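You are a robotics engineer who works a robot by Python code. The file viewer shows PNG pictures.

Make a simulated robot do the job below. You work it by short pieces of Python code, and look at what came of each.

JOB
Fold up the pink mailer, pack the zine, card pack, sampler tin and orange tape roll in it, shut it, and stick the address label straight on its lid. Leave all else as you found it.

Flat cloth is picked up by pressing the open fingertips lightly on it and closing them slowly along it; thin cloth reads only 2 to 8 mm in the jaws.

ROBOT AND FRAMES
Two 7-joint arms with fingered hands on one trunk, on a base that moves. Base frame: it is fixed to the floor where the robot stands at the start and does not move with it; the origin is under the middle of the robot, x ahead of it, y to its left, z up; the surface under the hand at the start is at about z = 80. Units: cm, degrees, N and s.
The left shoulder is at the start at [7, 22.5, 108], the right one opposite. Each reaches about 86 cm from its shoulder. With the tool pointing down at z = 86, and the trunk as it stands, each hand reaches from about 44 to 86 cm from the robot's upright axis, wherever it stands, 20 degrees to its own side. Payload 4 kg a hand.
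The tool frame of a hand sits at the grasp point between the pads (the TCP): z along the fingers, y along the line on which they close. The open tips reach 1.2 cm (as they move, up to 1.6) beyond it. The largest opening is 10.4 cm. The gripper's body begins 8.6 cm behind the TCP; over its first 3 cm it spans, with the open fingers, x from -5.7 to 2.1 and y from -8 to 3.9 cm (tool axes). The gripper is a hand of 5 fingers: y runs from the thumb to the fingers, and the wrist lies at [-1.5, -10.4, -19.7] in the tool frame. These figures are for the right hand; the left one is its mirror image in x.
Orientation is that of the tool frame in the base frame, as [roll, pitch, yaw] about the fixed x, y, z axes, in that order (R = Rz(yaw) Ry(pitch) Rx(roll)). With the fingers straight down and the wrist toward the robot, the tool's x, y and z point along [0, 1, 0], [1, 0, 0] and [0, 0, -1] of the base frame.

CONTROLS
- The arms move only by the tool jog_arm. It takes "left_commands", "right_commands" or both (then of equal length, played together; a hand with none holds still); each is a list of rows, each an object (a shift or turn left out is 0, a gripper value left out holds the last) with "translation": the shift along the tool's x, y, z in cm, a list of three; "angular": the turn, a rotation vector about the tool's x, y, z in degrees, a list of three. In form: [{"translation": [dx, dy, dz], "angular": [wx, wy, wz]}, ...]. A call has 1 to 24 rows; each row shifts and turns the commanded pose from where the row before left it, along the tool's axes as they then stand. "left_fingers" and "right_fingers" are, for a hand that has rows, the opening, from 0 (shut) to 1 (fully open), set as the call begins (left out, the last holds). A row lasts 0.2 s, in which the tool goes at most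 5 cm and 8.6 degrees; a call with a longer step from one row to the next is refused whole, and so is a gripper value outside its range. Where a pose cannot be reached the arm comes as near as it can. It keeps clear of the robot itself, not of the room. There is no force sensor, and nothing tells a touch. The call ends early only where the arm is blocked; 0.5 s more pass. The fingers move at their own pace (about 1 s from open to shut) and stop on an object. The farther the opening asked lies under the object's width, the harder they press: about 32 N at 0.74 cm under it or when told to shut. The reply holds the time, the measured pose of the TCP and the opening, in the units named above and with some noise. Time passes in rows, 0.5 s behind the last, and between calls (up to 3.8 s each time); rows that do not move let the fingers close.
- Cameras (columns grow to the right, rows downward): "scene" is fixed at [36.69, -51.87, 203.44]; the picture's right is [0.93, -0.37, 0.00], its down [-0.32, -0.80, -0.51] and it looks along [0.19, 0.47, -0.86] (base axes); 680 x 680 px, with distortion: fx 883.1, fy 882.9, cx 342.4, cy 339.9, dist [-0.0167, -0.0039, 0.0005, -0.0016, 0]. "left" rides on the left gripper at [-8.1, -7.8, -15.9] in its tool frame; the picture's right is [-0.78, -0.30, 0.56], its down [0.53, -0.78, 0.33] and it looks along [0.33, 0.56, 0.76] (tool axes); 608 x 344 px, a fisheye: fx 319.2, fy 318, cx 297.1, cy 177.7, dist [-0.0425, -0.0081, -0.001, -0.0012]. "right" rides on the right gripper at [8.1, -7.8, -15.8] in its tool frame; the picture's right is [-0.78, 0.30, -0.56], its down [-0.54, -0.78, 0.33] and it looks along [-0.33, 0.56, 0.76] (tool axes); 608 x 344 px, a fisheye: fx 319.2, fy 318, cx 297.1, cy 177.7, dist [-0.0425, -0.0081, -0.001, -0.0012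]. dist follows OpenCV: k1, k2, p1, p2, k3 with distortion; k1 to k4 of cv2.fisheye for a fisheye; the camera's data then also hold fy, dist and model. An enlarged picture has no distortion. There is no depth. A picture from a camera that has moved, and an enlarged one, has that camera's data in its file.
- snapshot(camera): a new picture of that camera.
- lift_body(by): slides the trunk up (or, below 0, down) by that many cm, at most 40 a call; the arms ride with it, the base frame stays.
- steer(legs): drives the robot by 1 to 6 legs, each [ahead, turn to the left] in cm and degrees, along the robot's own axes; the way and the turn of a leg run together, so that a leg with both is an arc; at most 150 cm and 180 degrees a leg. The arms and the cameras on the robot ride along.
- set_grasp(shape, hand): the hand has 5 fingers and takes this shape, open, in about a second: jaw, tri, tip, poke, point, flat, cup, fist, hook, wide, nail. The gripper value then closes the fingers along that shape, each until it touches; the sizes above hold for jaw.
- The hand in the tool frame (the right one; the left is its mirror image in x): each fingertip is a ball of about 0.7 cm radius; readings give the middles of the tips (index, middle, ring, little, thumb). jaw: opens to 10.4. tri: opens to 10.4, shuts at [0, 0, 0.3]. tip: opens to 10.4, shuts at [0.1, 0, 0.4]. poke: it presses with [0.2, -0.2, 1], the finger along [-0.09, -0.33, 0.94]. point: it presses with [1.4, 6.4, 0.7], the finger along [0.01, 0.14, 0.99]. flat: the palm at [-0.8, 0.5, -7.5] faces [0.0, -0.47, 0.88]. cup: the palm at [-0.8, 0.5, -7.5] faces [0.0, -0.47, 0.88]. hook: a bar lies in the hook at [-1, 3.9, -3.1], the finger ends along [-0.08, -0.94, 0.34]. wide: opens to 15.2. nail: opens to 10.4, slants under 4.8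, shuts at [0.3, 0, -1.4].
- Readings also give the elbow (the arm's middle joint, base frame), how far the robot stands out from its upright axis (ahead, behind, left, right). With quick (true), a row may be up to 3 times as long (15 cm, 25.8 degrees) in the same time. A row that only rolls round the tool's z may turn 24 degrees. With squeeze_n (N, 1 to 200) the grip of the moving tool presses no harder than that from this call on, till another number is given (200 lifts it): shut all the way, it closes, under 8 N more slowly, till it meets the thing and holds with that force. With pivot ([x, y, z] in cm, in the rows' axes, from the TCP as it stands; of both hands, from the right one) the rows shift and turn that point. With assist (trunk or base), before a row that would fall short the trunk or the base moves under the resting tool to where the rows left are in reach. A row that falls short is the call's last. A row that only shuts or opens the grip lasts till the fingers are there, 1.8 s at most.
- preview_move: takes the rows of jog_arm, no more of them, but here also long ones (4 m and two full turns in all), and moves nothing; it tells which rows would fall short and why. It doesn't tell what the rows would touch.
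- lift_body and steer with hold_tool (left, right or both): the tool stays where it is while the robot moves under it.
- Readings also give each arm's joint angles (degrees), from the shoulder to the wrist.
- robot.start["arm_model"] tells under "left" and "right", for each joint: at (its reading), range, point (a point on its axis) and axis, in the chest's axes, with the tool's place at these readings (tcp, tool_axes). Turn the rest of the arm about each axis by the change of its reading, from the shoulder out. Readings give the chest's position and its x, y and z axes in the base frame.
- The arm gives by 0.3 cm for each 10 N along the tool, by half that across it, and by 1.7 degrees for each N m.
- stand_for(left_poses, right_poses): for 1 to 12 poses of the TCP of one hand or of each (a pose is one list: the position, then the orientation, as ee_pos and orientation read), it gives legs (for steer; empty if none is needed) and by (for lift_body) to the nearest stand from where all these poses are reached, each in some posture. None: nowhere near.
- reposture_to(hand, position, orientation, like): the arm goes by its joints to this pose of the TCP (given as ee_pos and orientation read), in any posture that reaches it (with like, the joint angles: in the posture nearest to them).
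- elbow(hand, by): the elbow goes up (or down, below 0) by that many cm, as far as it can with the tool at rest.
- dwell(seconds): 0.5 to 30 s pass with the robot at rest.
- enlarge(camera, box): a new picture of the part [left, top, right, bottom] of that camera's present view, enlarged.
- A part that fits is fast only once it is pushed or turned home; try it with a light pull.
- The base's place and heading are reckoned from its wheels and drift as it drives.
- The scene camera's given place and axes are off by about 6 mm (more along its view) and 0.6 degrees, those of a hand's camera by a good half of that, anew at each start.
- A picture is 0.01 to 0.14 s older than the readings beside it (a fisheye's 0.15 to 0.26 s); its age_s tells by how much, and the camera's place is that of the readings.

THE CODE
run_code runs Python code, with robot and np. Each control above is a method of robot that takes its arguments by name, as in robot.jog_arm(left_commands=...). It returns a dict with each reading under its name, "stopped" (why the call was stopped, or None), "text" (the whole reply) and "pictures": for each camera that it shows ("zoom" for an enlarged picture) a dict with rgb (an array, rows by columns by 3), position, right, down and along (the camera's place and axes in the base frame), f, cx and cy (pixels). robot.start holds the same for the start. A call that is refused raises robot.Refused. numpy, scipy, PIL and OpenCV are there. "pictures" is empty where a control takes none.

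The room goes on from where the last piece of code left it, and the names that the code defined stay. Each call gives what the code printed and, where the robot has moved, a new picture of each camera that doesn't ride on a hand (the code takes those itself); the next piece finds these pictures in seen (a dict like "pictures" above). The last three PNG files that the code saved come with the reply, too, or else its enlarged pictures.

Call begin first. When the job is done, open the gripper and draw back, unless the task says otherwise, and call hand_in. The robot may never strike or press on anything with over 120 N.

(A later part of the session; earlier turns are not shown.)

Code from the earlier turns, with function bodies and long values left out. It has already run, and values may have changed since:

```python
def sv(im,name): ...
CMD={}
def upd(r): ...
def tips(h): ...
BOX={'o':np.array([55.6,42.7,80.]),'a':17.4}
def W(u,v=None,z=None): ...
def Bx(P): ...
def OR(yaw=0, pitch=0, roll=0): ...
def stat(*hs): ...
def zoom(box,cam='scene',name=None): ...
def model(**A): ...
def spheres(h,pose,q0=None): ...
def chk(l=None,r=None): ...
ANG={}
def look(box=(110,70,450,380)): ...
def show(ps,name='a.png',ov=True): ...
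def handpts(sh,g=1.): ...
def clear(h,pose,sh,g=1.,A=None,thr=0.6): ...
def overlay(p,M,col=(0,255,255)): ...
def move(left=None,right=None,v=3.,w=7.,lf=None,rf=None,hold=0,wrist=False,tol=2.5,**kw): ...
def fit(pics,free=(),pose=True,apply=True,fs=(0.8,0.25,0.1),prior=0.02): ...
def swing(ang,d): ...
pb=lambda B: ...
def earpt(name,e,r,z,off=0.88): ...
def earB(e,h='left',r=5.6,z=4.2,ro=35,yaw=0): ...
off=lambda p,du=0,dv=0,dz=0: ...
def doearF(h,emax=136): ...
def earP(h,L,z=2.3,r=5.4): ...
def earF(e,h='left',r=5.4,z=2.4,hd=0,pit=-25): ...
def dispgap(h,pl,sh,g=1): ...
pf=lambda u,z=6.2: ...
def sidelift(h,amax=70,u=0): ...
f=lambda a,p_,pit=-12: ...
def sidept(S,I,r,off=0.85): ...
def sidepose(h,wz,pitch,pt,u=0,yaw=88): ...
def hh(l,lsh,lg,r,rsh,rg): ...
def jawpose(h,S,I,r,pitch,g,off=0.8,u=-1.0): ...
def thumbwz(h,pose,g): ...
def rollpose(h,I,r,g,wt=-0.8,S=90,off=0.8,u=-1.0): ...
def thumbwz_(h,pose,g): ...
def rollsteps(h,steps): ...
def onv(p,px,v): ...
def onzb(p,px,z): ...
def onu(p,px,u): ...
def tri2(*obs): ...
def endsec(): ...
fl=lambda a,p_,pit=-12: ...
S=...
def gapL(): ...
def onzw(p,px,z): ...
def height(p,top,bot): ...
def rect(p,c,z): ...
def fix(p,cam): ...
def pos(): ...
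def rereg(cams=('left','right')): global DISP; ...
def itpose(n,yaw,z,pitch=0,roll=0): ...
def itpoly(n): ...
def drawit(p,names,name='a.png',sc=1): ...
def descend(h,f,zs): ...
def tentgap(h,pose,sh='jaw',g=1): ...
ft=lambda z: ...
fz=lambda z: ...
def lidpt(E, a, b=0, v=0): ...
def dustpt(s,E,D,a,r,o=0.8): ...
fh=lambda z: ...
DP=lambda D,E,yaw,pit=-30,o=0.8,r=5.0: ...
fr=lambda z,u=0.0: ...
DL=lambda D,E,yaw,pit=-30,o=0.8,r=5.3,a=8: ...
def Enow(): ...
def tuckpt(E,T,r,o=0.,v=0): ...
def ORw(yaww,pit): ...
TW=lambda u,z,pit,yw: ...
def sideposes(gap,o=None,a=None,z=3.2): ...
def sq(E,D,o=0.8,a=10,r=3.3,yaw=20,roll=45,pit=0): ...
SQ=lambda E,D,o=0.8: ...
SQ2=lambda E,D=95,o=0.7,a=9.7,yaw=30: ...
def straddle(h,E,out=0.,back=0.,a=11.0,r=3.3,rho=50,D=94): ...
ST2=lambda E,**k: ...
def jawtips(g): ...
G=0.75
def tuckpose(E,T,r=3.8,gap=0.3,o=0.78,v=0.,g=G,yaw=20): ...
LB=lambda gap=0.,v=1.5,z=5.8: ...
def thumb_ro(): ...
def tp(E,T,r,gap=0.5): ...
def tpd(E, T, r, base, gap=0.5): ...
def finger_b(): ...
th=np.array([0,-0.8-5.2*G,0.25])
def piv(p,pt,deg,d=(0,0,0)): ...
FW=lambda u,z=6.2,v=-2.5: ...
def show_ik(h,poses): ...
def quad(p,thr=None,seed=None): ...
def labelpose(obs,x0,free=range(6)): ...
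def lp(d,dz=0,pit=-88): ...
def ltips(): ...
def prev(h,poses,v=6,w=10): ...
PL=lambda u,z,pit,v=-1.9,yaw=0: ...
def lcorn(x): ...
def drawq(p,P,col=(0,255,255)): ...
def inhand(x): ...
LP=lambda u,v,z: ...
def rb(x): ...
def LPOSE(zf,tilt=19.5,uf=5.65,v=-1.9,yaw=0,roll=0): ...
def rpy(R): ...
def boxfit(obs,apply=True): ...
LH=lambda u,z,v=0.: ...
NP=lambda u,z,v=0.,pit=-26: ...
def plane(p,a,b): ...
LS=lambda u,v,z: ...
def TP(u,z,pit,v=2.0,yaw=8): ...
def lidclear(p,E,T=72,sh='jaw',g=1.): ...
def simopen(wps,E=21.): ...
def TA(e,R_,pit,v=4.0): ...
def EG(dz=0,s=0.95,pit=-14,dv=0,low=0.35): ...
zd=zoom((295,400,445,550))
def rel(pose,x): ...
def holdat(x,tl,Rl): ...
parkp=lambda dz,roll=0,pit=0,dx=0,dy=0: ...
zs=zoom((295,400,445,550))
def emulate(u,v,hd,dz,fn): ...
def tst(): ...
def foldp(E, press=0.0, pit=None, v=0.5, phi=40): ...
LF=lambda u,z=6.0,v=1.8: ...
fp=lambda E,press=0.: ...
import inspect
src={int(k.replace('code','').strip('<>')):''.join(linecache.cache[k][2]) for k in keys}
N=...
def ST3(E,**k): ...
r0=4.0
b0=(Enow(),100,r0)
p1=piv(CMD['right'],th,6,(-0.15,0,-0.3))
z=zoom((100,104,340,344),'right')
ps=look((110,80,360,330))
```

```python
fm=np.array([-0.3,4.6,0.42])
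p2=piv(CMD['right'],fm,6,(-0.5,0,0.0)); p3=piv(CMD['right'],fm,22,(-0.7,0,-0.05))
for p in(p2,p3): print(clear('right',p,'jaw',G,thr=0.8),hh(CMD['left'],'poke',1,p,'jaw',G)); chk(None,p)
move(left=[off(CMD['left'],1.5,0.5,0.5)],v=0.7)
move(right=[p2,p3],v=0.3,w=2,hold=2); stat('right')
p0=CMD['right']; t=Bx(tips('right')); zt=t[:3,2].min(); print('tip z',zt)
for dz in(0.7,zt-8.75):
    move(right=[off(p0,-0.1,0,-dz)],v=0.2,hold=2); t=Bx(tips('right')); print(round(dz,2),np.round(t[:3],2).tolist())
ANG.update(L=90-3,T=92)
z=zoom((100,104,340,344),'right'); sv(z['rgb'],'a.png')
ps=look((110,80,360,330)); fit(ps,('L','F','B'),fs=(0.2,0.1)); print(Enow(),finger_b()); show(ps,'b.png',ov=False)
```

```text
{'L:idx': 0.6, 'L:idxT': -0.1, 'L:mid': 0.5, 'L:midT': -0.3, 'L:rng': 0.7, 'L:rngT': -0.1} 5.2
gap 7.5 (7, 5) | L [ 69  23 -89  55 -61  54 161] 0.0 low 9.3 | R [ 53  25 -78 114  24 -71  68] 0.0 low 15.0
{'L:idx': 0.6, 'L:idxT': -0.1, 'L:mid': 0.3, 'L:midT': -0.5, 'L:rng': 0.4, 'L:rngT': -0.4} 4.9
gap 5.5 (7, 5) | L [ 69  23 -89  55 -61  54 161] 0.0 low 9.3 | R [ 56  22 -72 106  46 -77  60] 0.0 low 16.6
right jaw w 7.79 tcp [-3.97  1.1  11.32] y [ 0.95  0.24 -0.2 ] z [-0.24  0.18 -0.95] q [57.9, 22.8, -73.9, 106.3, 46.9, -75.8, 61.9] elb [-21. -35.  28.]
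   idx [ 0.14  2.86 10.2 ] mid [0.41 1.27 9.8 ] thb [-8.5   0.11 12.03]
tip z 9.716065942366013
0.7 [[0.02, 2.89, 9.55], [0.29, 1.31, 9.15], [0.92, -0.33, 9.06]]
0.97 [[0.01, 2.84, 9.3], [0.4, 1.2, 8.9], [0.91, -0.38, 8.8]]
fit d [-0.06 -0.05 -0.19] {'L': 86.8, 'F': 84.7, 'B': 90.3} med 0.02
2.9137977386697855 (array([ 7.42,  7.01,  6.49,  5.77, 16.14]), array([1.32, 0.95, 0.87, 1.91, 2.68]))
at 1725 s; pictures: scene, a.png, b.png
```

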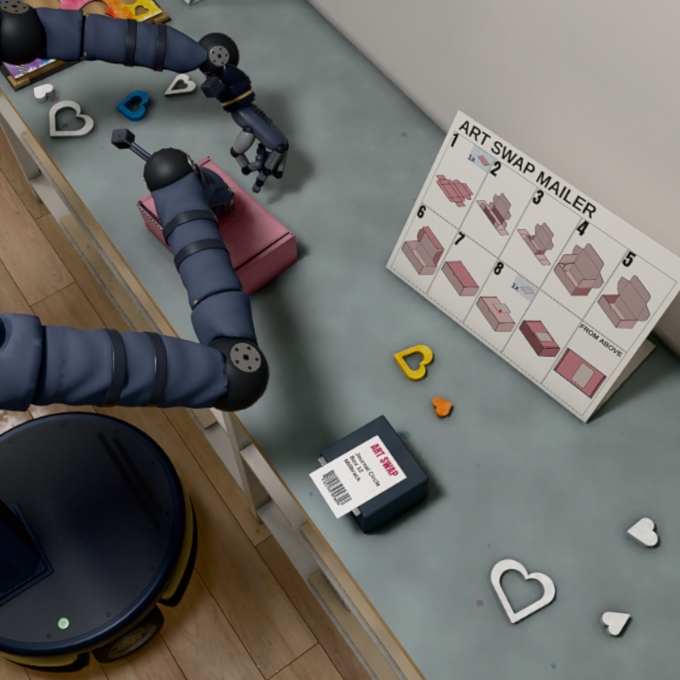

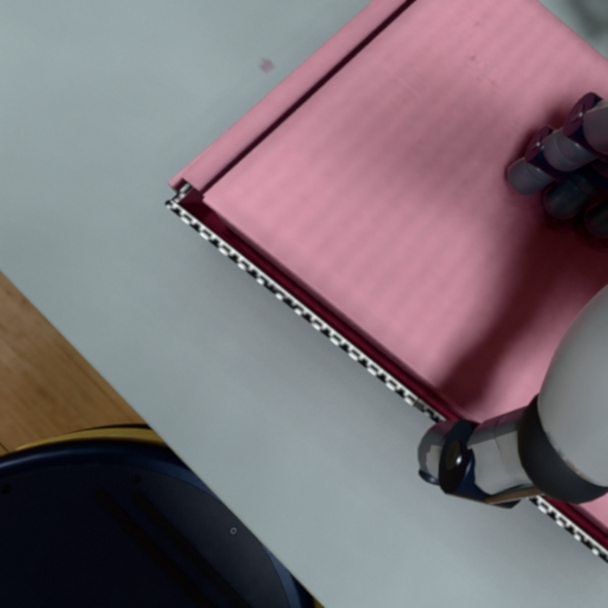

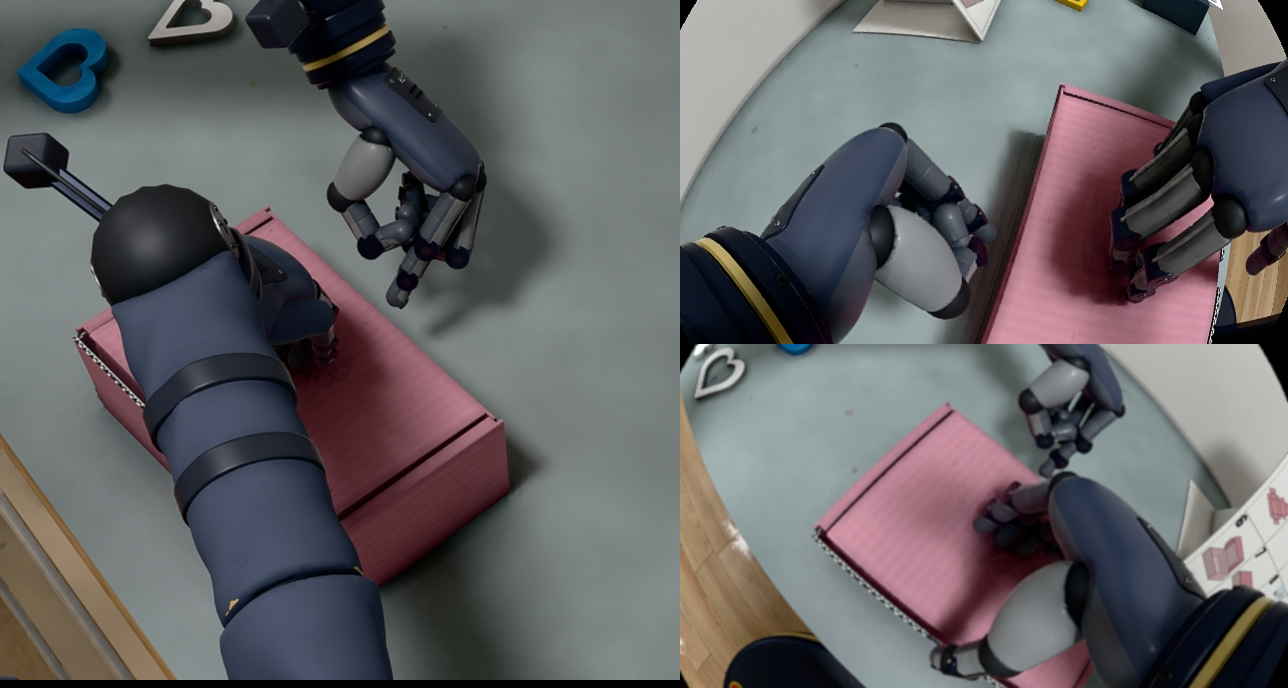

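```python
LV=(W(2,18,9.5),OR(-88,-42)); p0=CMD['left']; mid=(W(9,18,15),OR(-70,-15,-15))
move(left=[off(p0,1.5,4,7),mid,LV],v=2.5,w=7); stat('left')
ZL=(320,80,470,230)
z0=zoom(ZL,'left')
p0=CMD['right']
for dz in(0.25,0.5,0.7):
    move(right=[off(p0,0,0,-dz)],v=0.15,hold=2); t=Bx(tips('right')); print(dz,np.round(t[:3],2).tolist())
z1=zoom(ZL,'left'); sv(np.hstack([z0['rgb'],z1['rgb']]),'a.png')
```

```text
left poke w 0.01 tcp [ 1.8  18.23  9.47] y [ 0.03 -0.74  0.67] z [ 0.03 -0.67 -0.74] q [37.3, 55.4, -57.4, 75.6, -26.5, 63.1, 73.5] elb [-25.  48.  28.]
   idx [ 1.61 18.01  9.33] mid [ 2.58 21.7  12.75] thb [ 1.05 21.26 12.31]
0.25 [[-0.1, 2.84, 9.01], [0.3, 1.2, 8.62], [0.76, -0.41, 8.53]]
0.5 [[0.13, 2.99, 8.7], [0.53, 1.35, 8.31], [0.98, -0.26, 8.22]]
0.7 [[0.15, 3.01, 8.68], [0.5, 1.42, 8.3], [1.04, -0.3, 8.29]]
at 1731 s; pictures: scene, a.png
```

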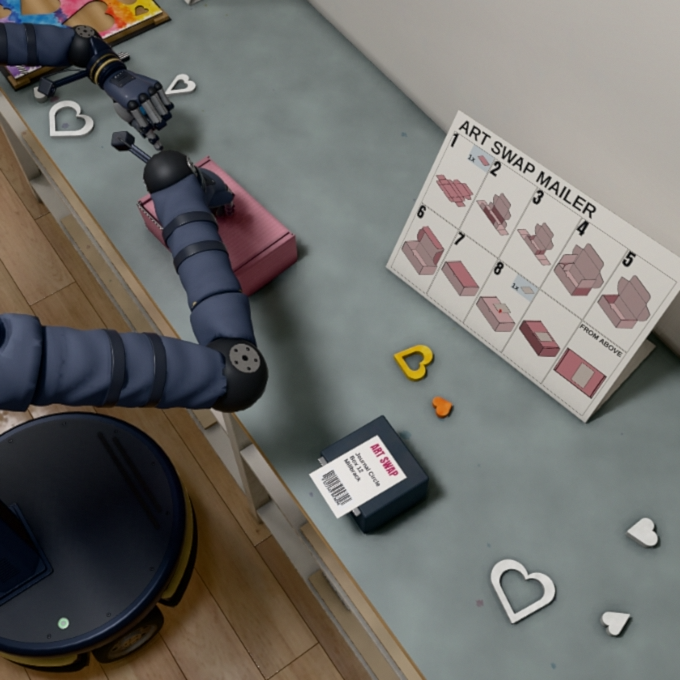

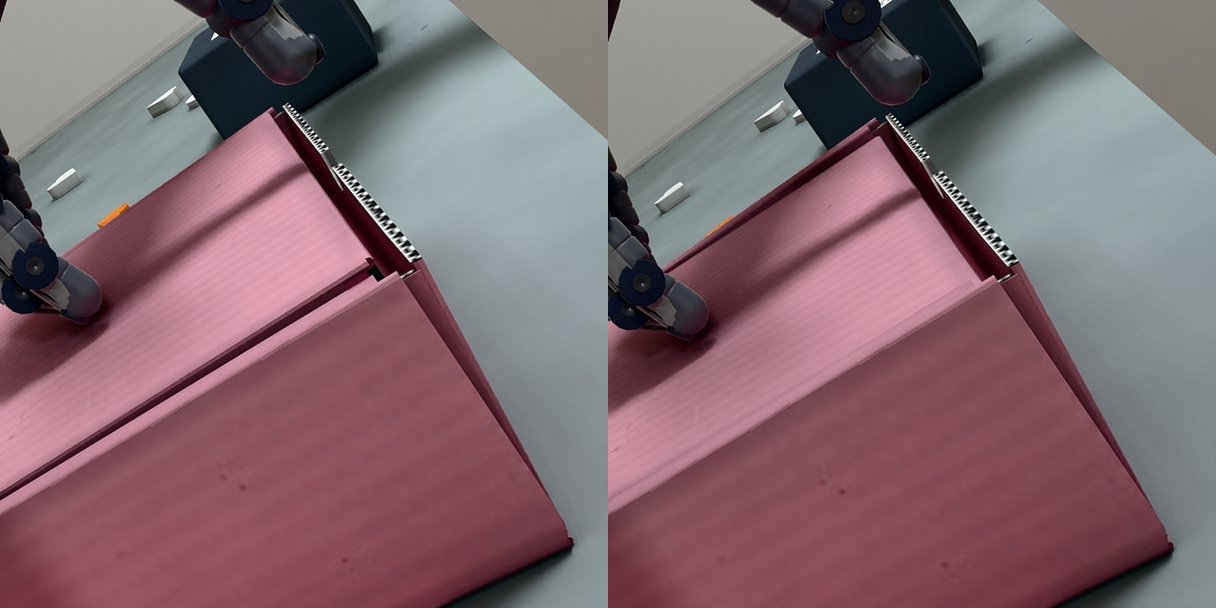

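```python
move(right=[off(CMD['right'],0,0,0.15)],v=0.15)
upd(robot.dwell(seconds=10))
p0=CMD['right']
move(right=[off(p0,0.3,0,1.5)],v=0.15,hold=2); z0=zoom(ZL,'left')
move(right=[off(p0,0.3,0,6)],v=1.5)
upd(robot.dwell(seconds=5)); z1=zoom(ZL,'left'); sv(np.hstack([z0['rgb'],z1['rgb']]),'a.png')
ANG.update(L=92,T=88,Dl=88,Dr=88)
ps=look((110,80,360,330)); fit(ps,('F','B'),fs=(0.3,0.1)); print(BOX,ANG['F'],ANG['B']); show(ps,'b.png')
```

```text
fit d [0.   0.06 0.31] {'F': 85.1, 'B': 90.4} med 0.03
{'o': array([51.09, 38.91, 80.03]), 'a': np.float64(18.333073251987745)} 85.07931989016033 90.39005334878271
at 1750 s; pictures: scene, a.png, b.png
```

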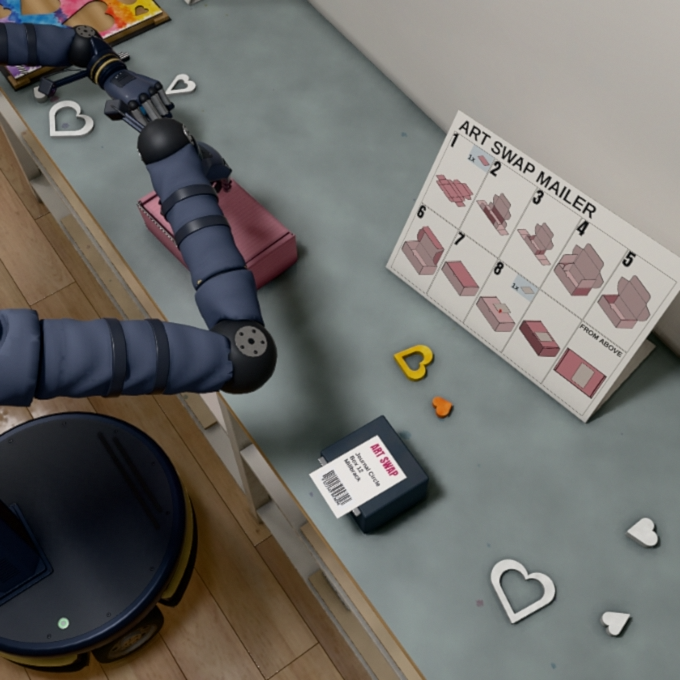

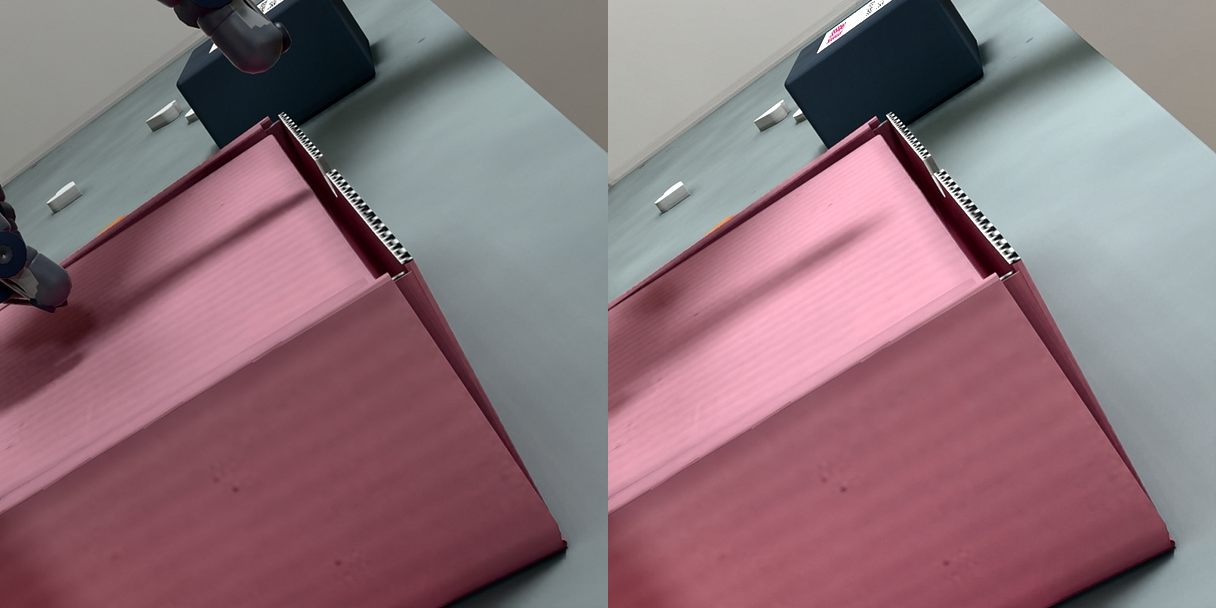

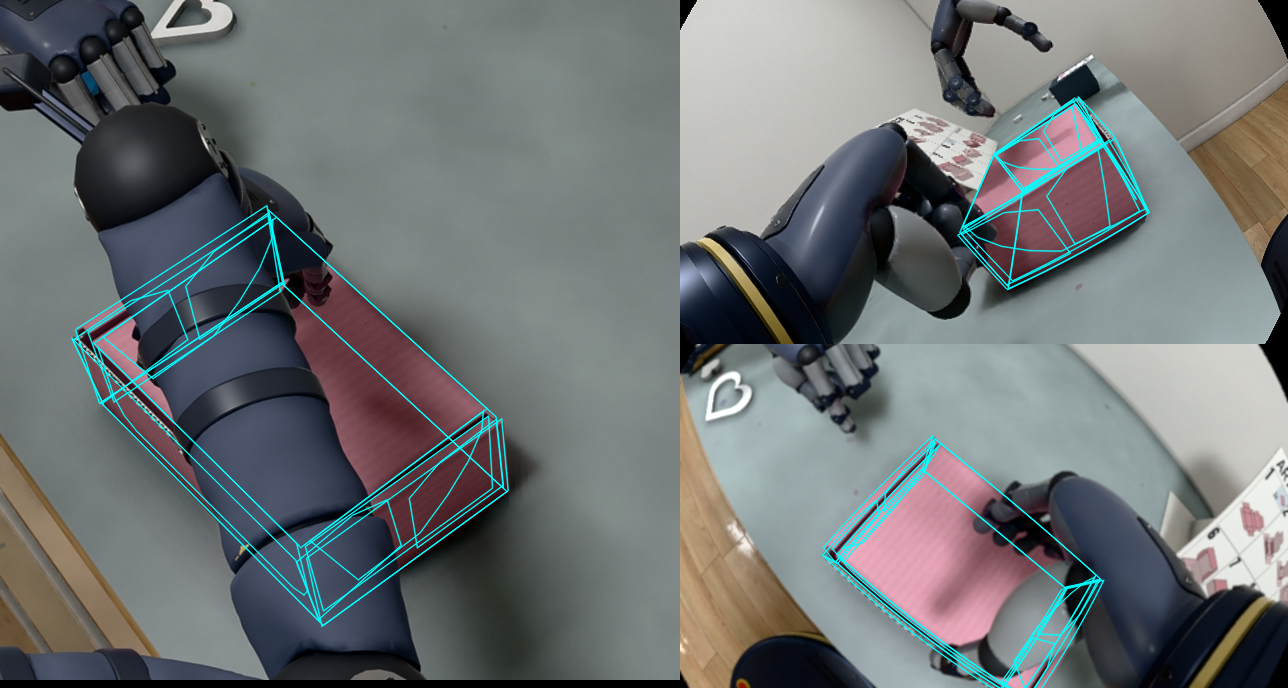

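```python
for u in(-9.5,-8.3): print(clear('right',FW(u),'jaw',G,thr=1.0),hh(LB(0,v=-2),'poke',1,FW(u),'jaw',G)); chk(LB(0,v=-2),FW(u))
print(prev('right',[FW(-11,z=12),FW(-10.3),FW(-8.3)])); print(prev('left',[mid,off(LB(3,v=-2),0,6,7),LB(1.5,v=-2,z=6.5),LB(0.0,v=-2)]))
move(right=[FW(-11,z=12),FW(-10.3)],v=1.5,w=5)
move(left=[mid,off(LB(3,v=-2),0,6,7),LB(1.5,v=-2,z=6.5)],v=2,w=7); move(left=[LB(0.0,v=-2)],v=0.5,hold=1)
for u in(-9.3,-8.9,-8.6,-8.3):
    move(right=[FW(u)],v=0.2,hold=1); print(u,np.round(Bx(tips('right'))[4],2),np.round(Bx(tips('left'))[0],2))
z0=zoom((130,110,330,310),'right'); sv(z0['rgb'],'a.png'); ps=look((110,80,360,330)); ANG['F']=89; fit(ps,('F','B'),fs=(0.3,0.1),apply=False); show(ps,'b.png',ov=False)
```

```text
{'F:thb': 1.0, 'F:thbT': 0.6} 7.5
gap 12.3 (7, 5) | L [ 72  20 -95  53 -56  51 161] 0.0 low 9.3 | R [ 43  32 -86 122 -12 -67  74] 0.0 low 11.3
{'F:thb': -0.2, 'F:thbT': -0.6, 'L:thb': 0.7, 'L:thbT': 0.4, 'T:thb': 0.7, 'T:thbT': 0.2} 6.4
gap 11.3 (7, 5) | L [ 72  20 -95  53 -56  51 161] 0.0 low 9.3 | R [ 44  31 -85 120 -11 -66  73] 0.0 low 11.3
every row is in reach
right fingertips at the last pose, as now bent (base frame): [[50.7, 39.3, 89.8], [51.7, 37.9, 89.8], [52.6, 36.5, 90.2], [53.1, 35.0, 91.5], [44.1, 33.8, 86.1]]
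every row is in reach
left fingertips at the last pose, as now bent (base frame): [[59.4, 39.7, 85.9], [61.6, 42.5, 89.5], [62.4, 44.2, 89.4], [63.1, 45.4, 89.4], [60.8, 41.2, 89.8]]
-9.3 [-9.28 -2.58  6.1 ] [ 8.22 -1.91  5.88]
-8.9 [-8.97 -2.43  6.06] [ 8.21 -1.91  5.87]
-8.6 [-8.8  -2.82  6.03] [ 8.22 -1.9   5.88]
-8.3 [-8.58 -2.79  6.09] [ 8.24 -1.89  5.9 ]
fit d [ 0.17 -0.05  0.12] {'F': 85.8, 'B': 90.7} med 0.03
at 1763 s; pictures: scene, a.png, b.png
```

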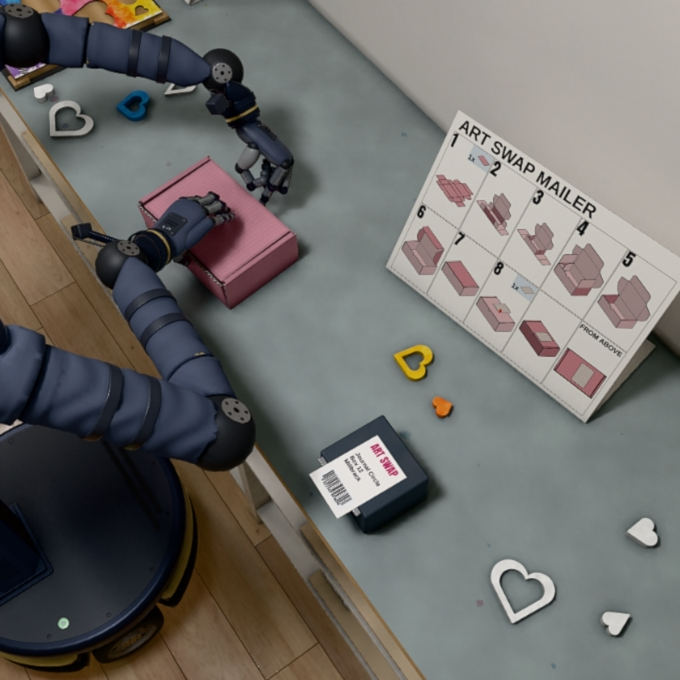

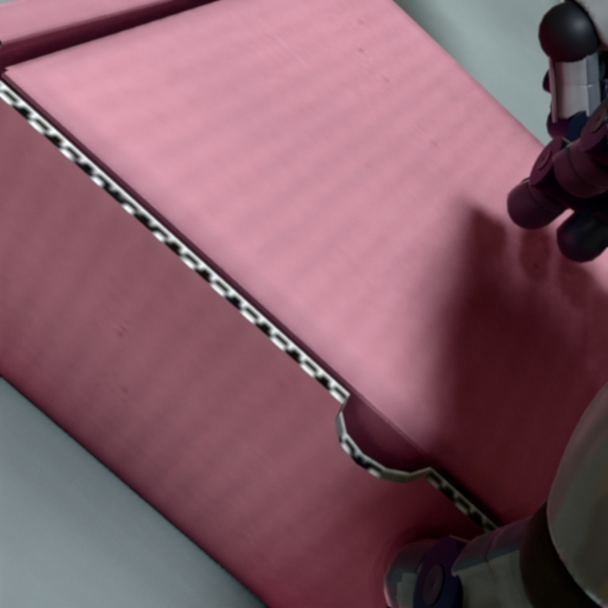

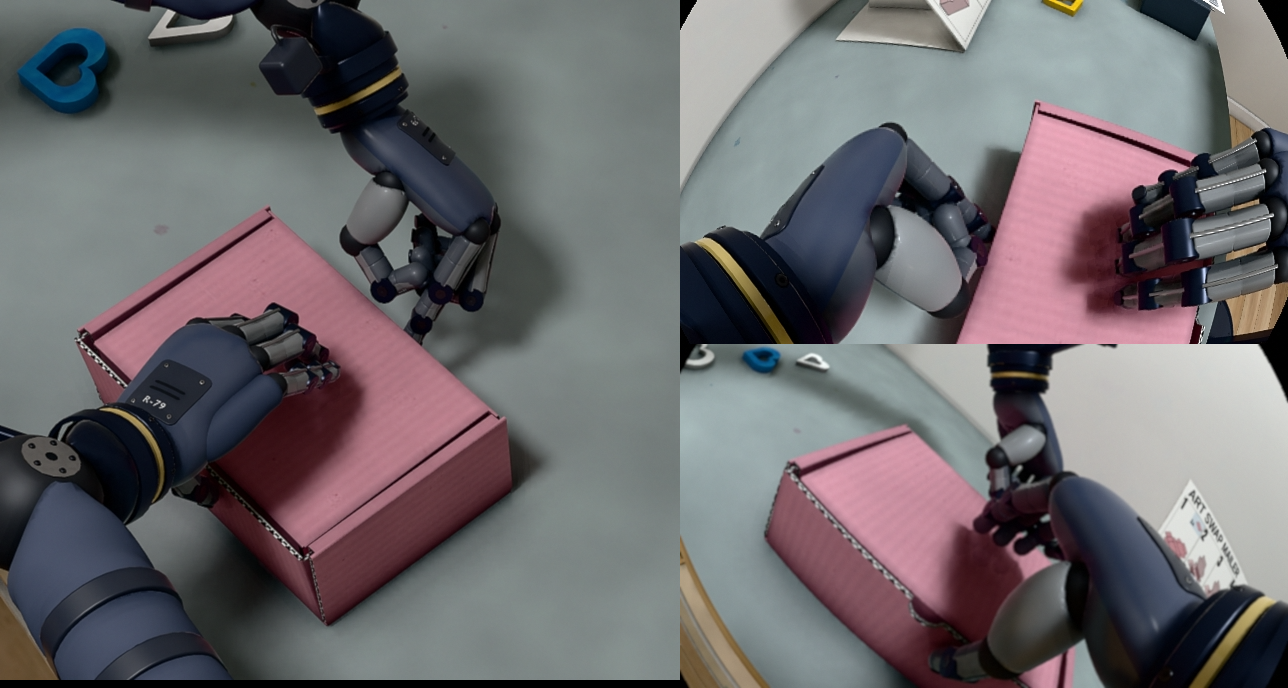

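```python
for u in(-8.05,-7.85):
    move(right=[FW(u)],v=0.15,hold=2); print(u,np.round(Bx(tips('right'))[4],2),np.round(Bx(tips('left'))[0],2))
z0=zoom((100,100,340,340),'right'); sv(z0['rgb'],'a.png'); ps=look((110,80,360,330)); ANG['F']=89; fit(ps,('F','B'),fs=(0.3,0.1),apply=False); show(ps,'b.png',ov=False)
```

```text
-8.05 [-8.05 -2.68  5.94] [ 8.16 -1.87  5.56]
-7.85 [-7.79 -2.66  5.95] [ 8.2  -1.85  5.65]
fit d [0.25 0.02 0.72] {'F': 90.0, 'B': 90.2} med 0.03
at 1765 s; pictures: scene, a.png, b.png
```

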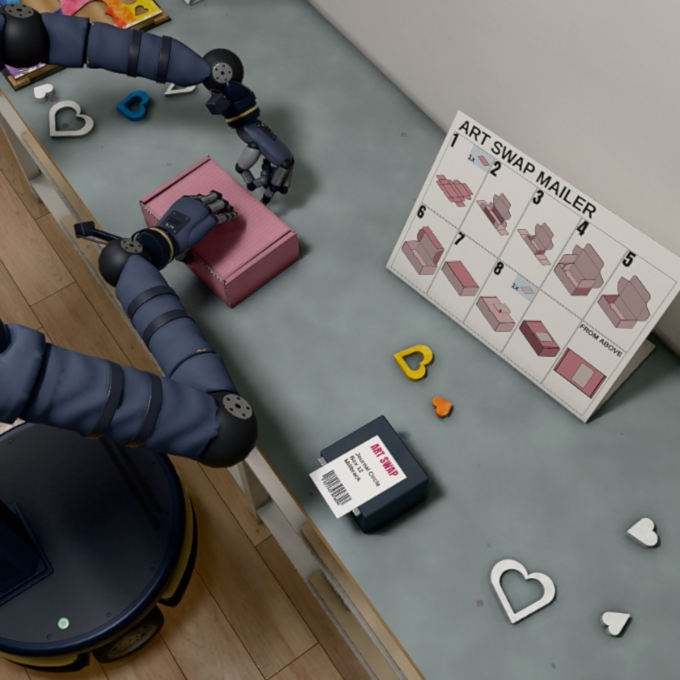

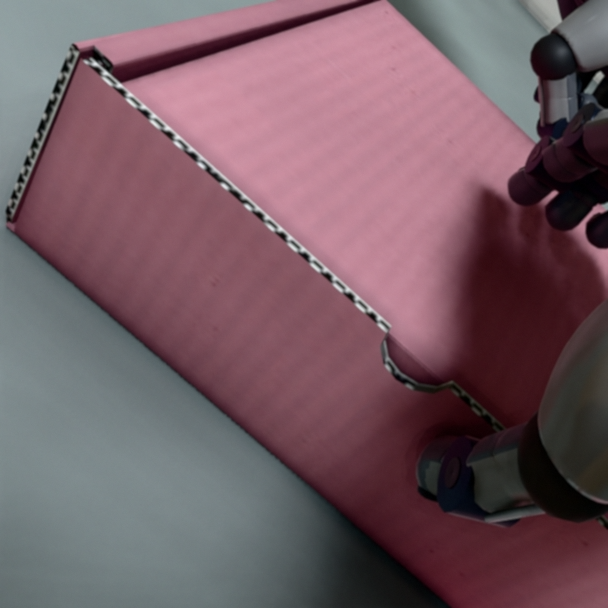

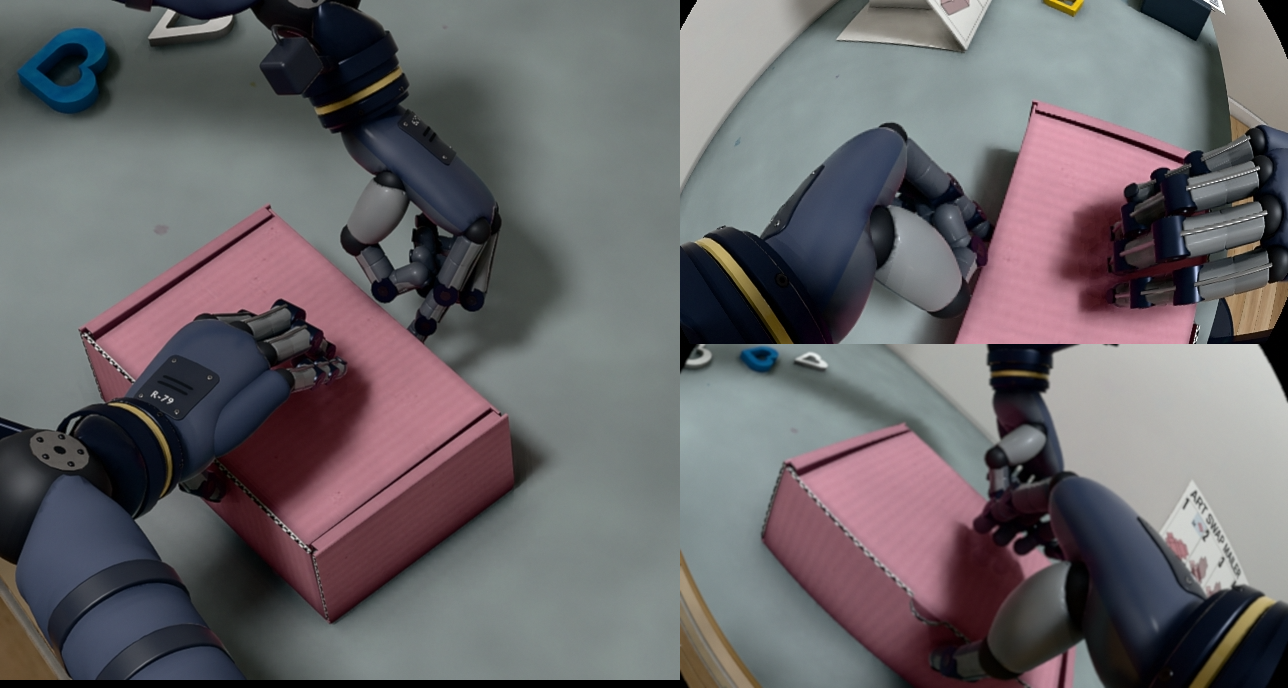

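```python
upd(robot.dwell(seconds=15))
move(right=[FW(-9.0)],v=0.15,hold=1); move(right=[FW(-11)],left=[LB(1.5,v=-2,z=6.5)],v=0.8)
upd(robot.dwell(seconds=3))
z0=zoom((100,100,340,340),'right'); sv(z0['rgb'],'a.png'); ANG['F']=88.5; ps=look((110,80,360,330)); fit(ps,('F','B'),fs=(0.3,0.1)); show(ps,'b.png'); print(BOX)
for i in range(262,300):
    if i in src and i<272: print('##',i,src[i][:700])
```

```text
right off by [-0.15 -0.34 -0.2 ] 0.6
fit d [ 0.14 -0.04  0.1 ] {'F': 90.8, 'B': 89.7} med 0.04
{'o': array([51.23, 38.91, 80.03]), 'a': np.float64(18.43264417956847)}
## 262 
ims=[]
for zf in(8.15,7.85):
    move(right=[LPOSE(zf,15,yaw=0.35,roll=0.3,uf=5.6)],v=0.25,w=1,hold=2)
    zl=zoom((335,95,505,265),'left'); ims.append(zl['rgb'])
sv(np.hstack(ims),'b.png'); zs=zoom((135,143,305,313)); sv(zs['rgb'],'a.png')

## 263 
qs=np.array([(407,177),(511,291),(279,378),(176,259)],float)
x,e=labelpose([(zs,qs)],np.r_[W(-5.4,-1.9,10.8),13.9,15,0]); print(np.round(x,2),round(e,2),[onzb(zs,q,7.8) for q in qs[:2]])
dy=13.88-x[3]; print(dy)
move(right=[LPOSE(7.45,15,yaw=0.35+np.clip(dy,-1,1)*0.7,roll=0.3,uf=5.65)],v=0.15,w=1,hold=2)
zl=zoom((335,95,505,265),'left'); sv(zl['rgb'],'b.png'); zs=zoom((135,143,305,313)); sv(zs['rgb'],'a.png')

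## 264 
print(hh(LP(5.0,-1.9,8.5),'poke',1,CMD['right'],'tri',0.1),clear('left',LP(5.0,-1.9,8.6),'poke',1,thr=1))
move(left=[LP(5.0,-1.7,12),LP(5.0,-1.7,9.6)],v=1.2,hold=2); print(np.round(Bx(tips('left'))[0],2))
zs=zoom((135,143,305,313)); sv(zs['rgb'],'a.png'); zr=snap('right'); sv(cv2.resize(zr['rgb'],None,fx=2,fy=2),'b.png'); zl=zoom((240,150,430,340),'left'); sv(zl['rgb'],'c.png')

## 265 
print(onzb(zl,(163,431),7.65),onzb(zl,(268,164),7.65),tri2((zl,(205,233)),(zs,(440,220))))
ims=[]
for z_ in(9.0,8.7,8.45,8.25):
    move(left=[LP(4.9,-1.8,z_)],v=0.15,hold=2); print(z_,np.round(Bx(tips('left'))[0],2),np.round(Bx(meas('left')[0]),2))
    ims.append(zoom((270,190,350,270),'left')['rgb'][::2,::2])
sv(np.hstack(ims),'a.png')

## 266 
p0=CMD['right']
move(right=[off(p0,0,0,0.35)],v=0.12,rf=0.07,hold=3,squeeze_n=200); print(np.round(Bx(tips('right'))[[0,1,4]],2).tolist())
za=zoom((135,143,305,313))
move(right=[off(p0,-1.2,0,0.5),off(p0,-3.2,0,0.9)],v=0.2,hold=2); print(np.round(Bx(tips('right'))[[0,1,4]],2).tolist())
zs=zoom((135,143,305,313)); sv(np.hstack([za['rgb'],zs['rgb']]),'a.png'); sv(cv2.resize(snap('left')['rgb'],None,fx=2,fy=2),'b.png')

## 267 
stat()
a=zoom((0,0,340,340)); b=zoom((0,340,340,680)); c=zoom((340,0,680,340)); d=zoom((340,340,680,680))
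sv(np.vstack([np.hstack([a['rgb'],c['rgb']]),np.hstack([b['rgb'],d['rgb']])]),'a.png')
sv(cv2.resize(snap('right')['rgb'],None,fx=2,fy=2),'b.png')
sv(np.hstack([zoom((270,190,370,290),'left')['rgb'],zoom((215,170,275,230))['rgb'][:608,:608]]),'c.png')

## 268 
move(left=[LP(4.9,-1.8,9.5)],v=0.15,hold=2)
za=zoom((135,143,305,313))
move(left=[LP(5,-1.8,14),LP(14,6,24)],right=[PL(-14,17,-70,v=-8)],v=1.5,hold=2)
zs=zoom((135,143,305,313)); sv(np.hstack([za['rgb'],zs['rgb']]),'a.png'); sv(cv2.resize(snap('left')['rgb'],None,fx=2,fy=2),'b.png')

## 269 
import time; print(time.strftime('%H:%M',time.gmtime()))
move(left=[LP(3,0,14),(W(0,14,26),OR(-45,-10))],right=[PL(-12,17,-70,v=-6),(W(-8,-20,24),OR(15,-35))],v=2,hold=2)
a=snap('left'); b=snap('right')
sv(np.vstack([cv2.resize(a['rgb'],None,fx=2,fy=2),cv2.resize(b['rgb'],None,fx=2,fy=2)]),'a.png')

## 270 
move(left=[LP(3,0,14),(W(0,14,26),OR(-45,-10))],right=[PL(-12,17,-70,v=-6),PL(-12,24,-68,v=-26)],v=2,hold=2); stat()
a=snap('left'); b=snap('right')
sv(np.vstack([cv2.resize(a['rgb'],None,fx=2,fy=2),cv2.resize(b['rgb'],None,fx=2,fy=2)]),'a.png')
w_=zoom((330,60,608,338),'left'); sv(w_['rgb'],'b.png')

## 271 
upd(robot.elbow(hand='right',by=-10)); stat('right')
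print(prev('right',[(W(-10,-28,24),OR(10,-45)),(W(0,-24,24),OR(18,-24))]))
at 1786 s; pictures: scene, a.png, b.png
```

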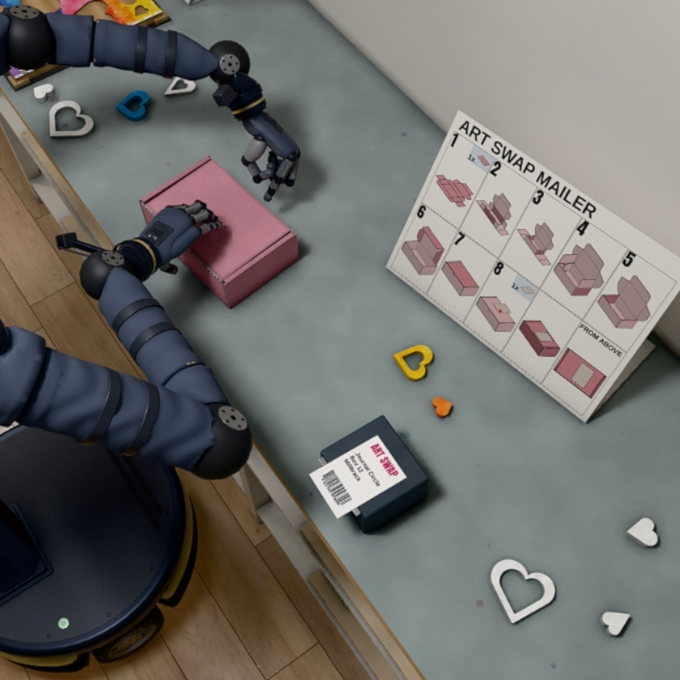

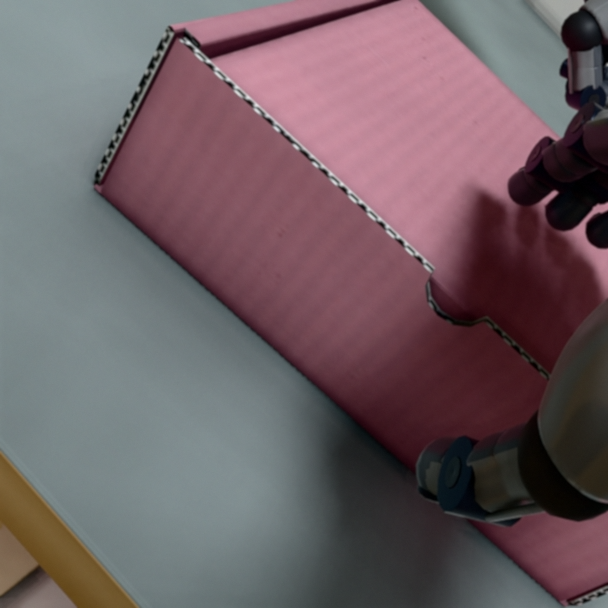

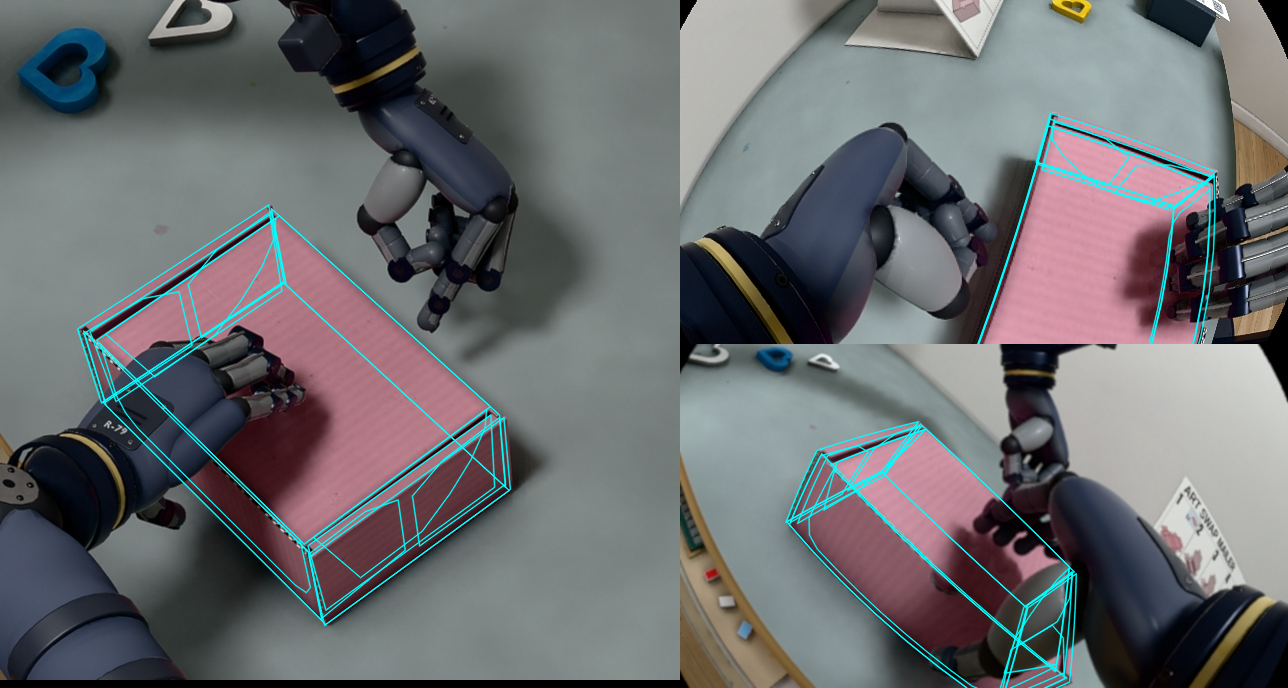

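```python
move(right=[FW(-12,z=14),(W(-8,-14,22),OR(18,-24))],left=[off(LB(3,v=-2),0,6,8),(W(6,20,18),OR(-70,-15,-15))],v=2.5,w=7)
for i in range(240,244): print('##',i,src[i][:900])
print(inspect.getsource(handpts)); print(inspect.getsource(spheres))
S,N=handpts('tri',0.1)
for s,n in zip(S,N):
    if n.startswith('thb'): print(n,np.round(s,2))
stat(); pos()
zs=zoom((130,140,310,320)); sv(zs['rgb'],'a.png'); zd=zoom((295,400,445,550)); sv(zd['rgb'],'b.png')
```

```text
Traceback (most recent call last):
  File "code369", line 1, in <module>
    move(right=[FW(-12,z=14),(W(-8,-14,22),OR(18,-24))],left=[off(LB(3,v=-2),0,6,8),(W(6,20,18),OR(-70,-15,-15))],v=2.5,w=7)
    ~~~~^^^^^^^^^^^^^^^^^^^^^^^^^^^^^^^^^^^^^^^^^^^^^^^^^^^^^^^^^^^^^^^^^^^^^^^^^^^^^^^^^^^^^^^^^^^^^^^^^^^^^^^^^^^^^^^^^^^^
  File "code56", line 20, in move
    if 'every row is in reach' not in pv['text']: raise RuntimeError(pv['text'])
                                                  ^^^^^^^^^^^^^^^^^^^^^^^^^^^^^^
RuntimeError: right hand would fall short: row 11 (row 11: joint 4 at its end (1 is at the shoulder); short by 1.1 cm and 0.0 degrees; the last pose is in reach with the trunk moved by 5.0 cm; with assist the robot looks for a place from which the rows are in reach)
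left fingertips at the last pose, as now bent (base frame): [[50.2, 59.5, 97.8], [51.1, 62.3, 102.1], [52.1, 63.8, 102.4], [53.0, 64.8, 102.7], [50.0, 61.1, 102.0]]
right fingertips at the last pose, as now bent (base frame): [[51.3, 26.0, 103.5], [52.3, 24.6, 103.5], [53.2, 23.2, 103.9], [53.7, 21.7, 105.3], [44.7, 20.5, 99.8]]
at 1786 s; pictures: scene
```

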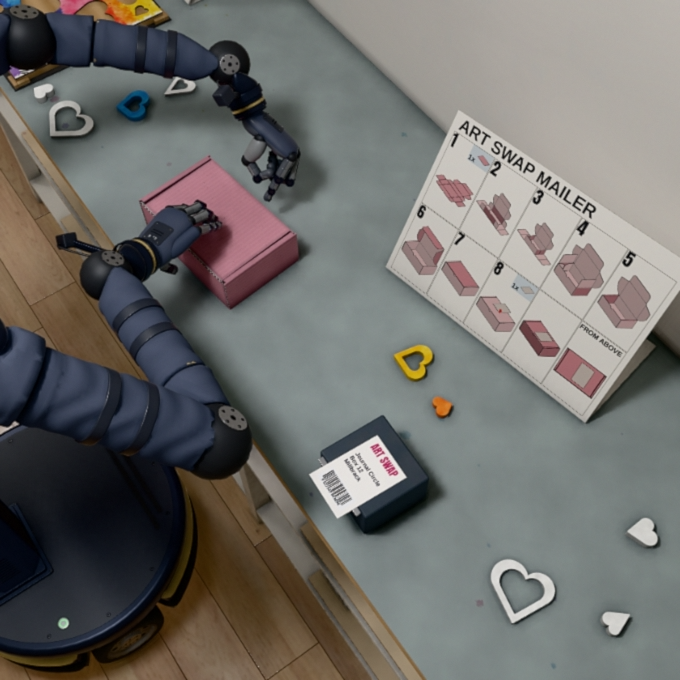

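```python
move(right=[FW(-11.5,z=13),(W(-2,-14,19),OR(18,-24))],left=[off(LB(3,v=-2),0,6,8),(W(6,20,18),OR(-70,-15,-15))],v=2.5,w=7)
for i in range(240,244): print('##',i,src[i][:900])
S,N=handpts('tri',0.1)
for s,n in zip(S,N):
    if n.startswith('thb'): print(n,np.round(s,2))
stat(); pos()
zs=zoom((130,140,310,320)); sv(zs['rgb'],'a.png'); zd=zoom((295,400,445,550)); sv(zd['rgb'],'b.png')
```

```text
## 240 
move(right=[FW(-11,z=11),(W(0,-4,19),OR(18,-20))],left=[off(LB(3,v=-2),0,6,8),(W(6,20,18),OR(-70,-15,-15))],v=2.5,w=7)
print(np.round(DISP,1)); pos()
z=zoom((295,400,445,550)); sv(z['rgb'],'a.png')
zc=zoom((530,300,640,410)); z8=zoom((465,265,575,375)); sv(np.hstack([z8['rgb'],zc['rgb']]),'b.png')

## 241 
Hh=cv2.getPerspectiveTransform(np.float32([(233,294),(473,473),(378,608),(143,431)]),np.float32([(7.5,11.7),(7.5,-11.7),(-7.5,-11.7),(-7.5,11.7)]))
print(np.round(cv2.perspectiveTransform(np.float32([[(322,386),(400,443),(329,547),(252,489)]]),Hh)[0],1))
for pose in [(W(-12,24,22),OR(-125,-35)),(W(-16,24,22),OR(-140,-30))]:
    q,e=ik('left',*pose); print(np.round(q),e)
pose=(W(-14,24,22),OR(-130,-32))
move(left=[(W(-2,24,22),OR(-90,-25)),pose],v=2.5,w=7); stat('left')
p=snap('left'); sv(cv2.resize(p['rgb'],None,fx=2,fy=2),'a.png')

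## 242 
move(left=[(W(-2,24,22),OR(-90,-25)),(W(14,14,20),OR(-50,-25))],right=[(W(6,-10,21),OR(25,-25)),(W(14,-14,21),OR(35,-30))],v=2.5,w=7)
upd(robot.steer(legs=[[-21,0]])); sync(); pos(); stat()
ps=look(); show(ps,'b.png')

## 243 
rereg(); print(BOX)
zs=zoom((295,400,445,550))
LPX={'nl':(59,333),'nr':(189,532),'fr':(499,342),'fl':(364,154)}
for k,px in LPX.items(): print(k,onzw(zs,px,8.2 if k[0]=='n' else 7.8))
thb [ 0.5  -3.79 -5.2   0.85]
thb [ 0.42 -3.55 -4.35  0.85]
thb [ 0.35 -3.3  -3.5   0.85]
thb [ 0.28 -3.06 -2.65  0.85]
thb [ 0.2  -2.82 -1.8   0.85]
thb [ 0.13 -2.32 -1.13  0.85]
thb [ 0.07 -1.81 -0.47  0.85]
thbT [ 0.   -1.31  0.2   0.8 ]
left poke w 0.01 tcp [ 5.93 20.16 18.04] y [ 0.39 -0.88  0.25] z [-0.14 -0.33 -0.93] q [66.9, 62.1, -75.1, 86.6, -51.0, 54.9, 129.0] elb [-22.  50.  37.]
   idx [ 5.67 19.97 17.79] mid [ 7.32 22.32 22.13] thb [ 5.83 21.63 21.99]
right jaw w 7.8 tcp [ -2.14 -14.24  18.84] y [0.87 0.28 0.41] z [ 0.39  0.12 -0.91] q [58.7, 56.3, -78.8, 131.6, 13.4, -55.1, 67.1] elb [-33. -48.  33.]
   idx [  1.79 -12.36  20.34] mid [  2.41 -13.97  20.34] thb [ -6.1  -15.45  16.61]
robot [2.09, 25.43, 11.4] box-frame [-50.9   2.7] -7.0 chest z 43.53
at 1789 s; pictures: scene, a.png, b.png
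```

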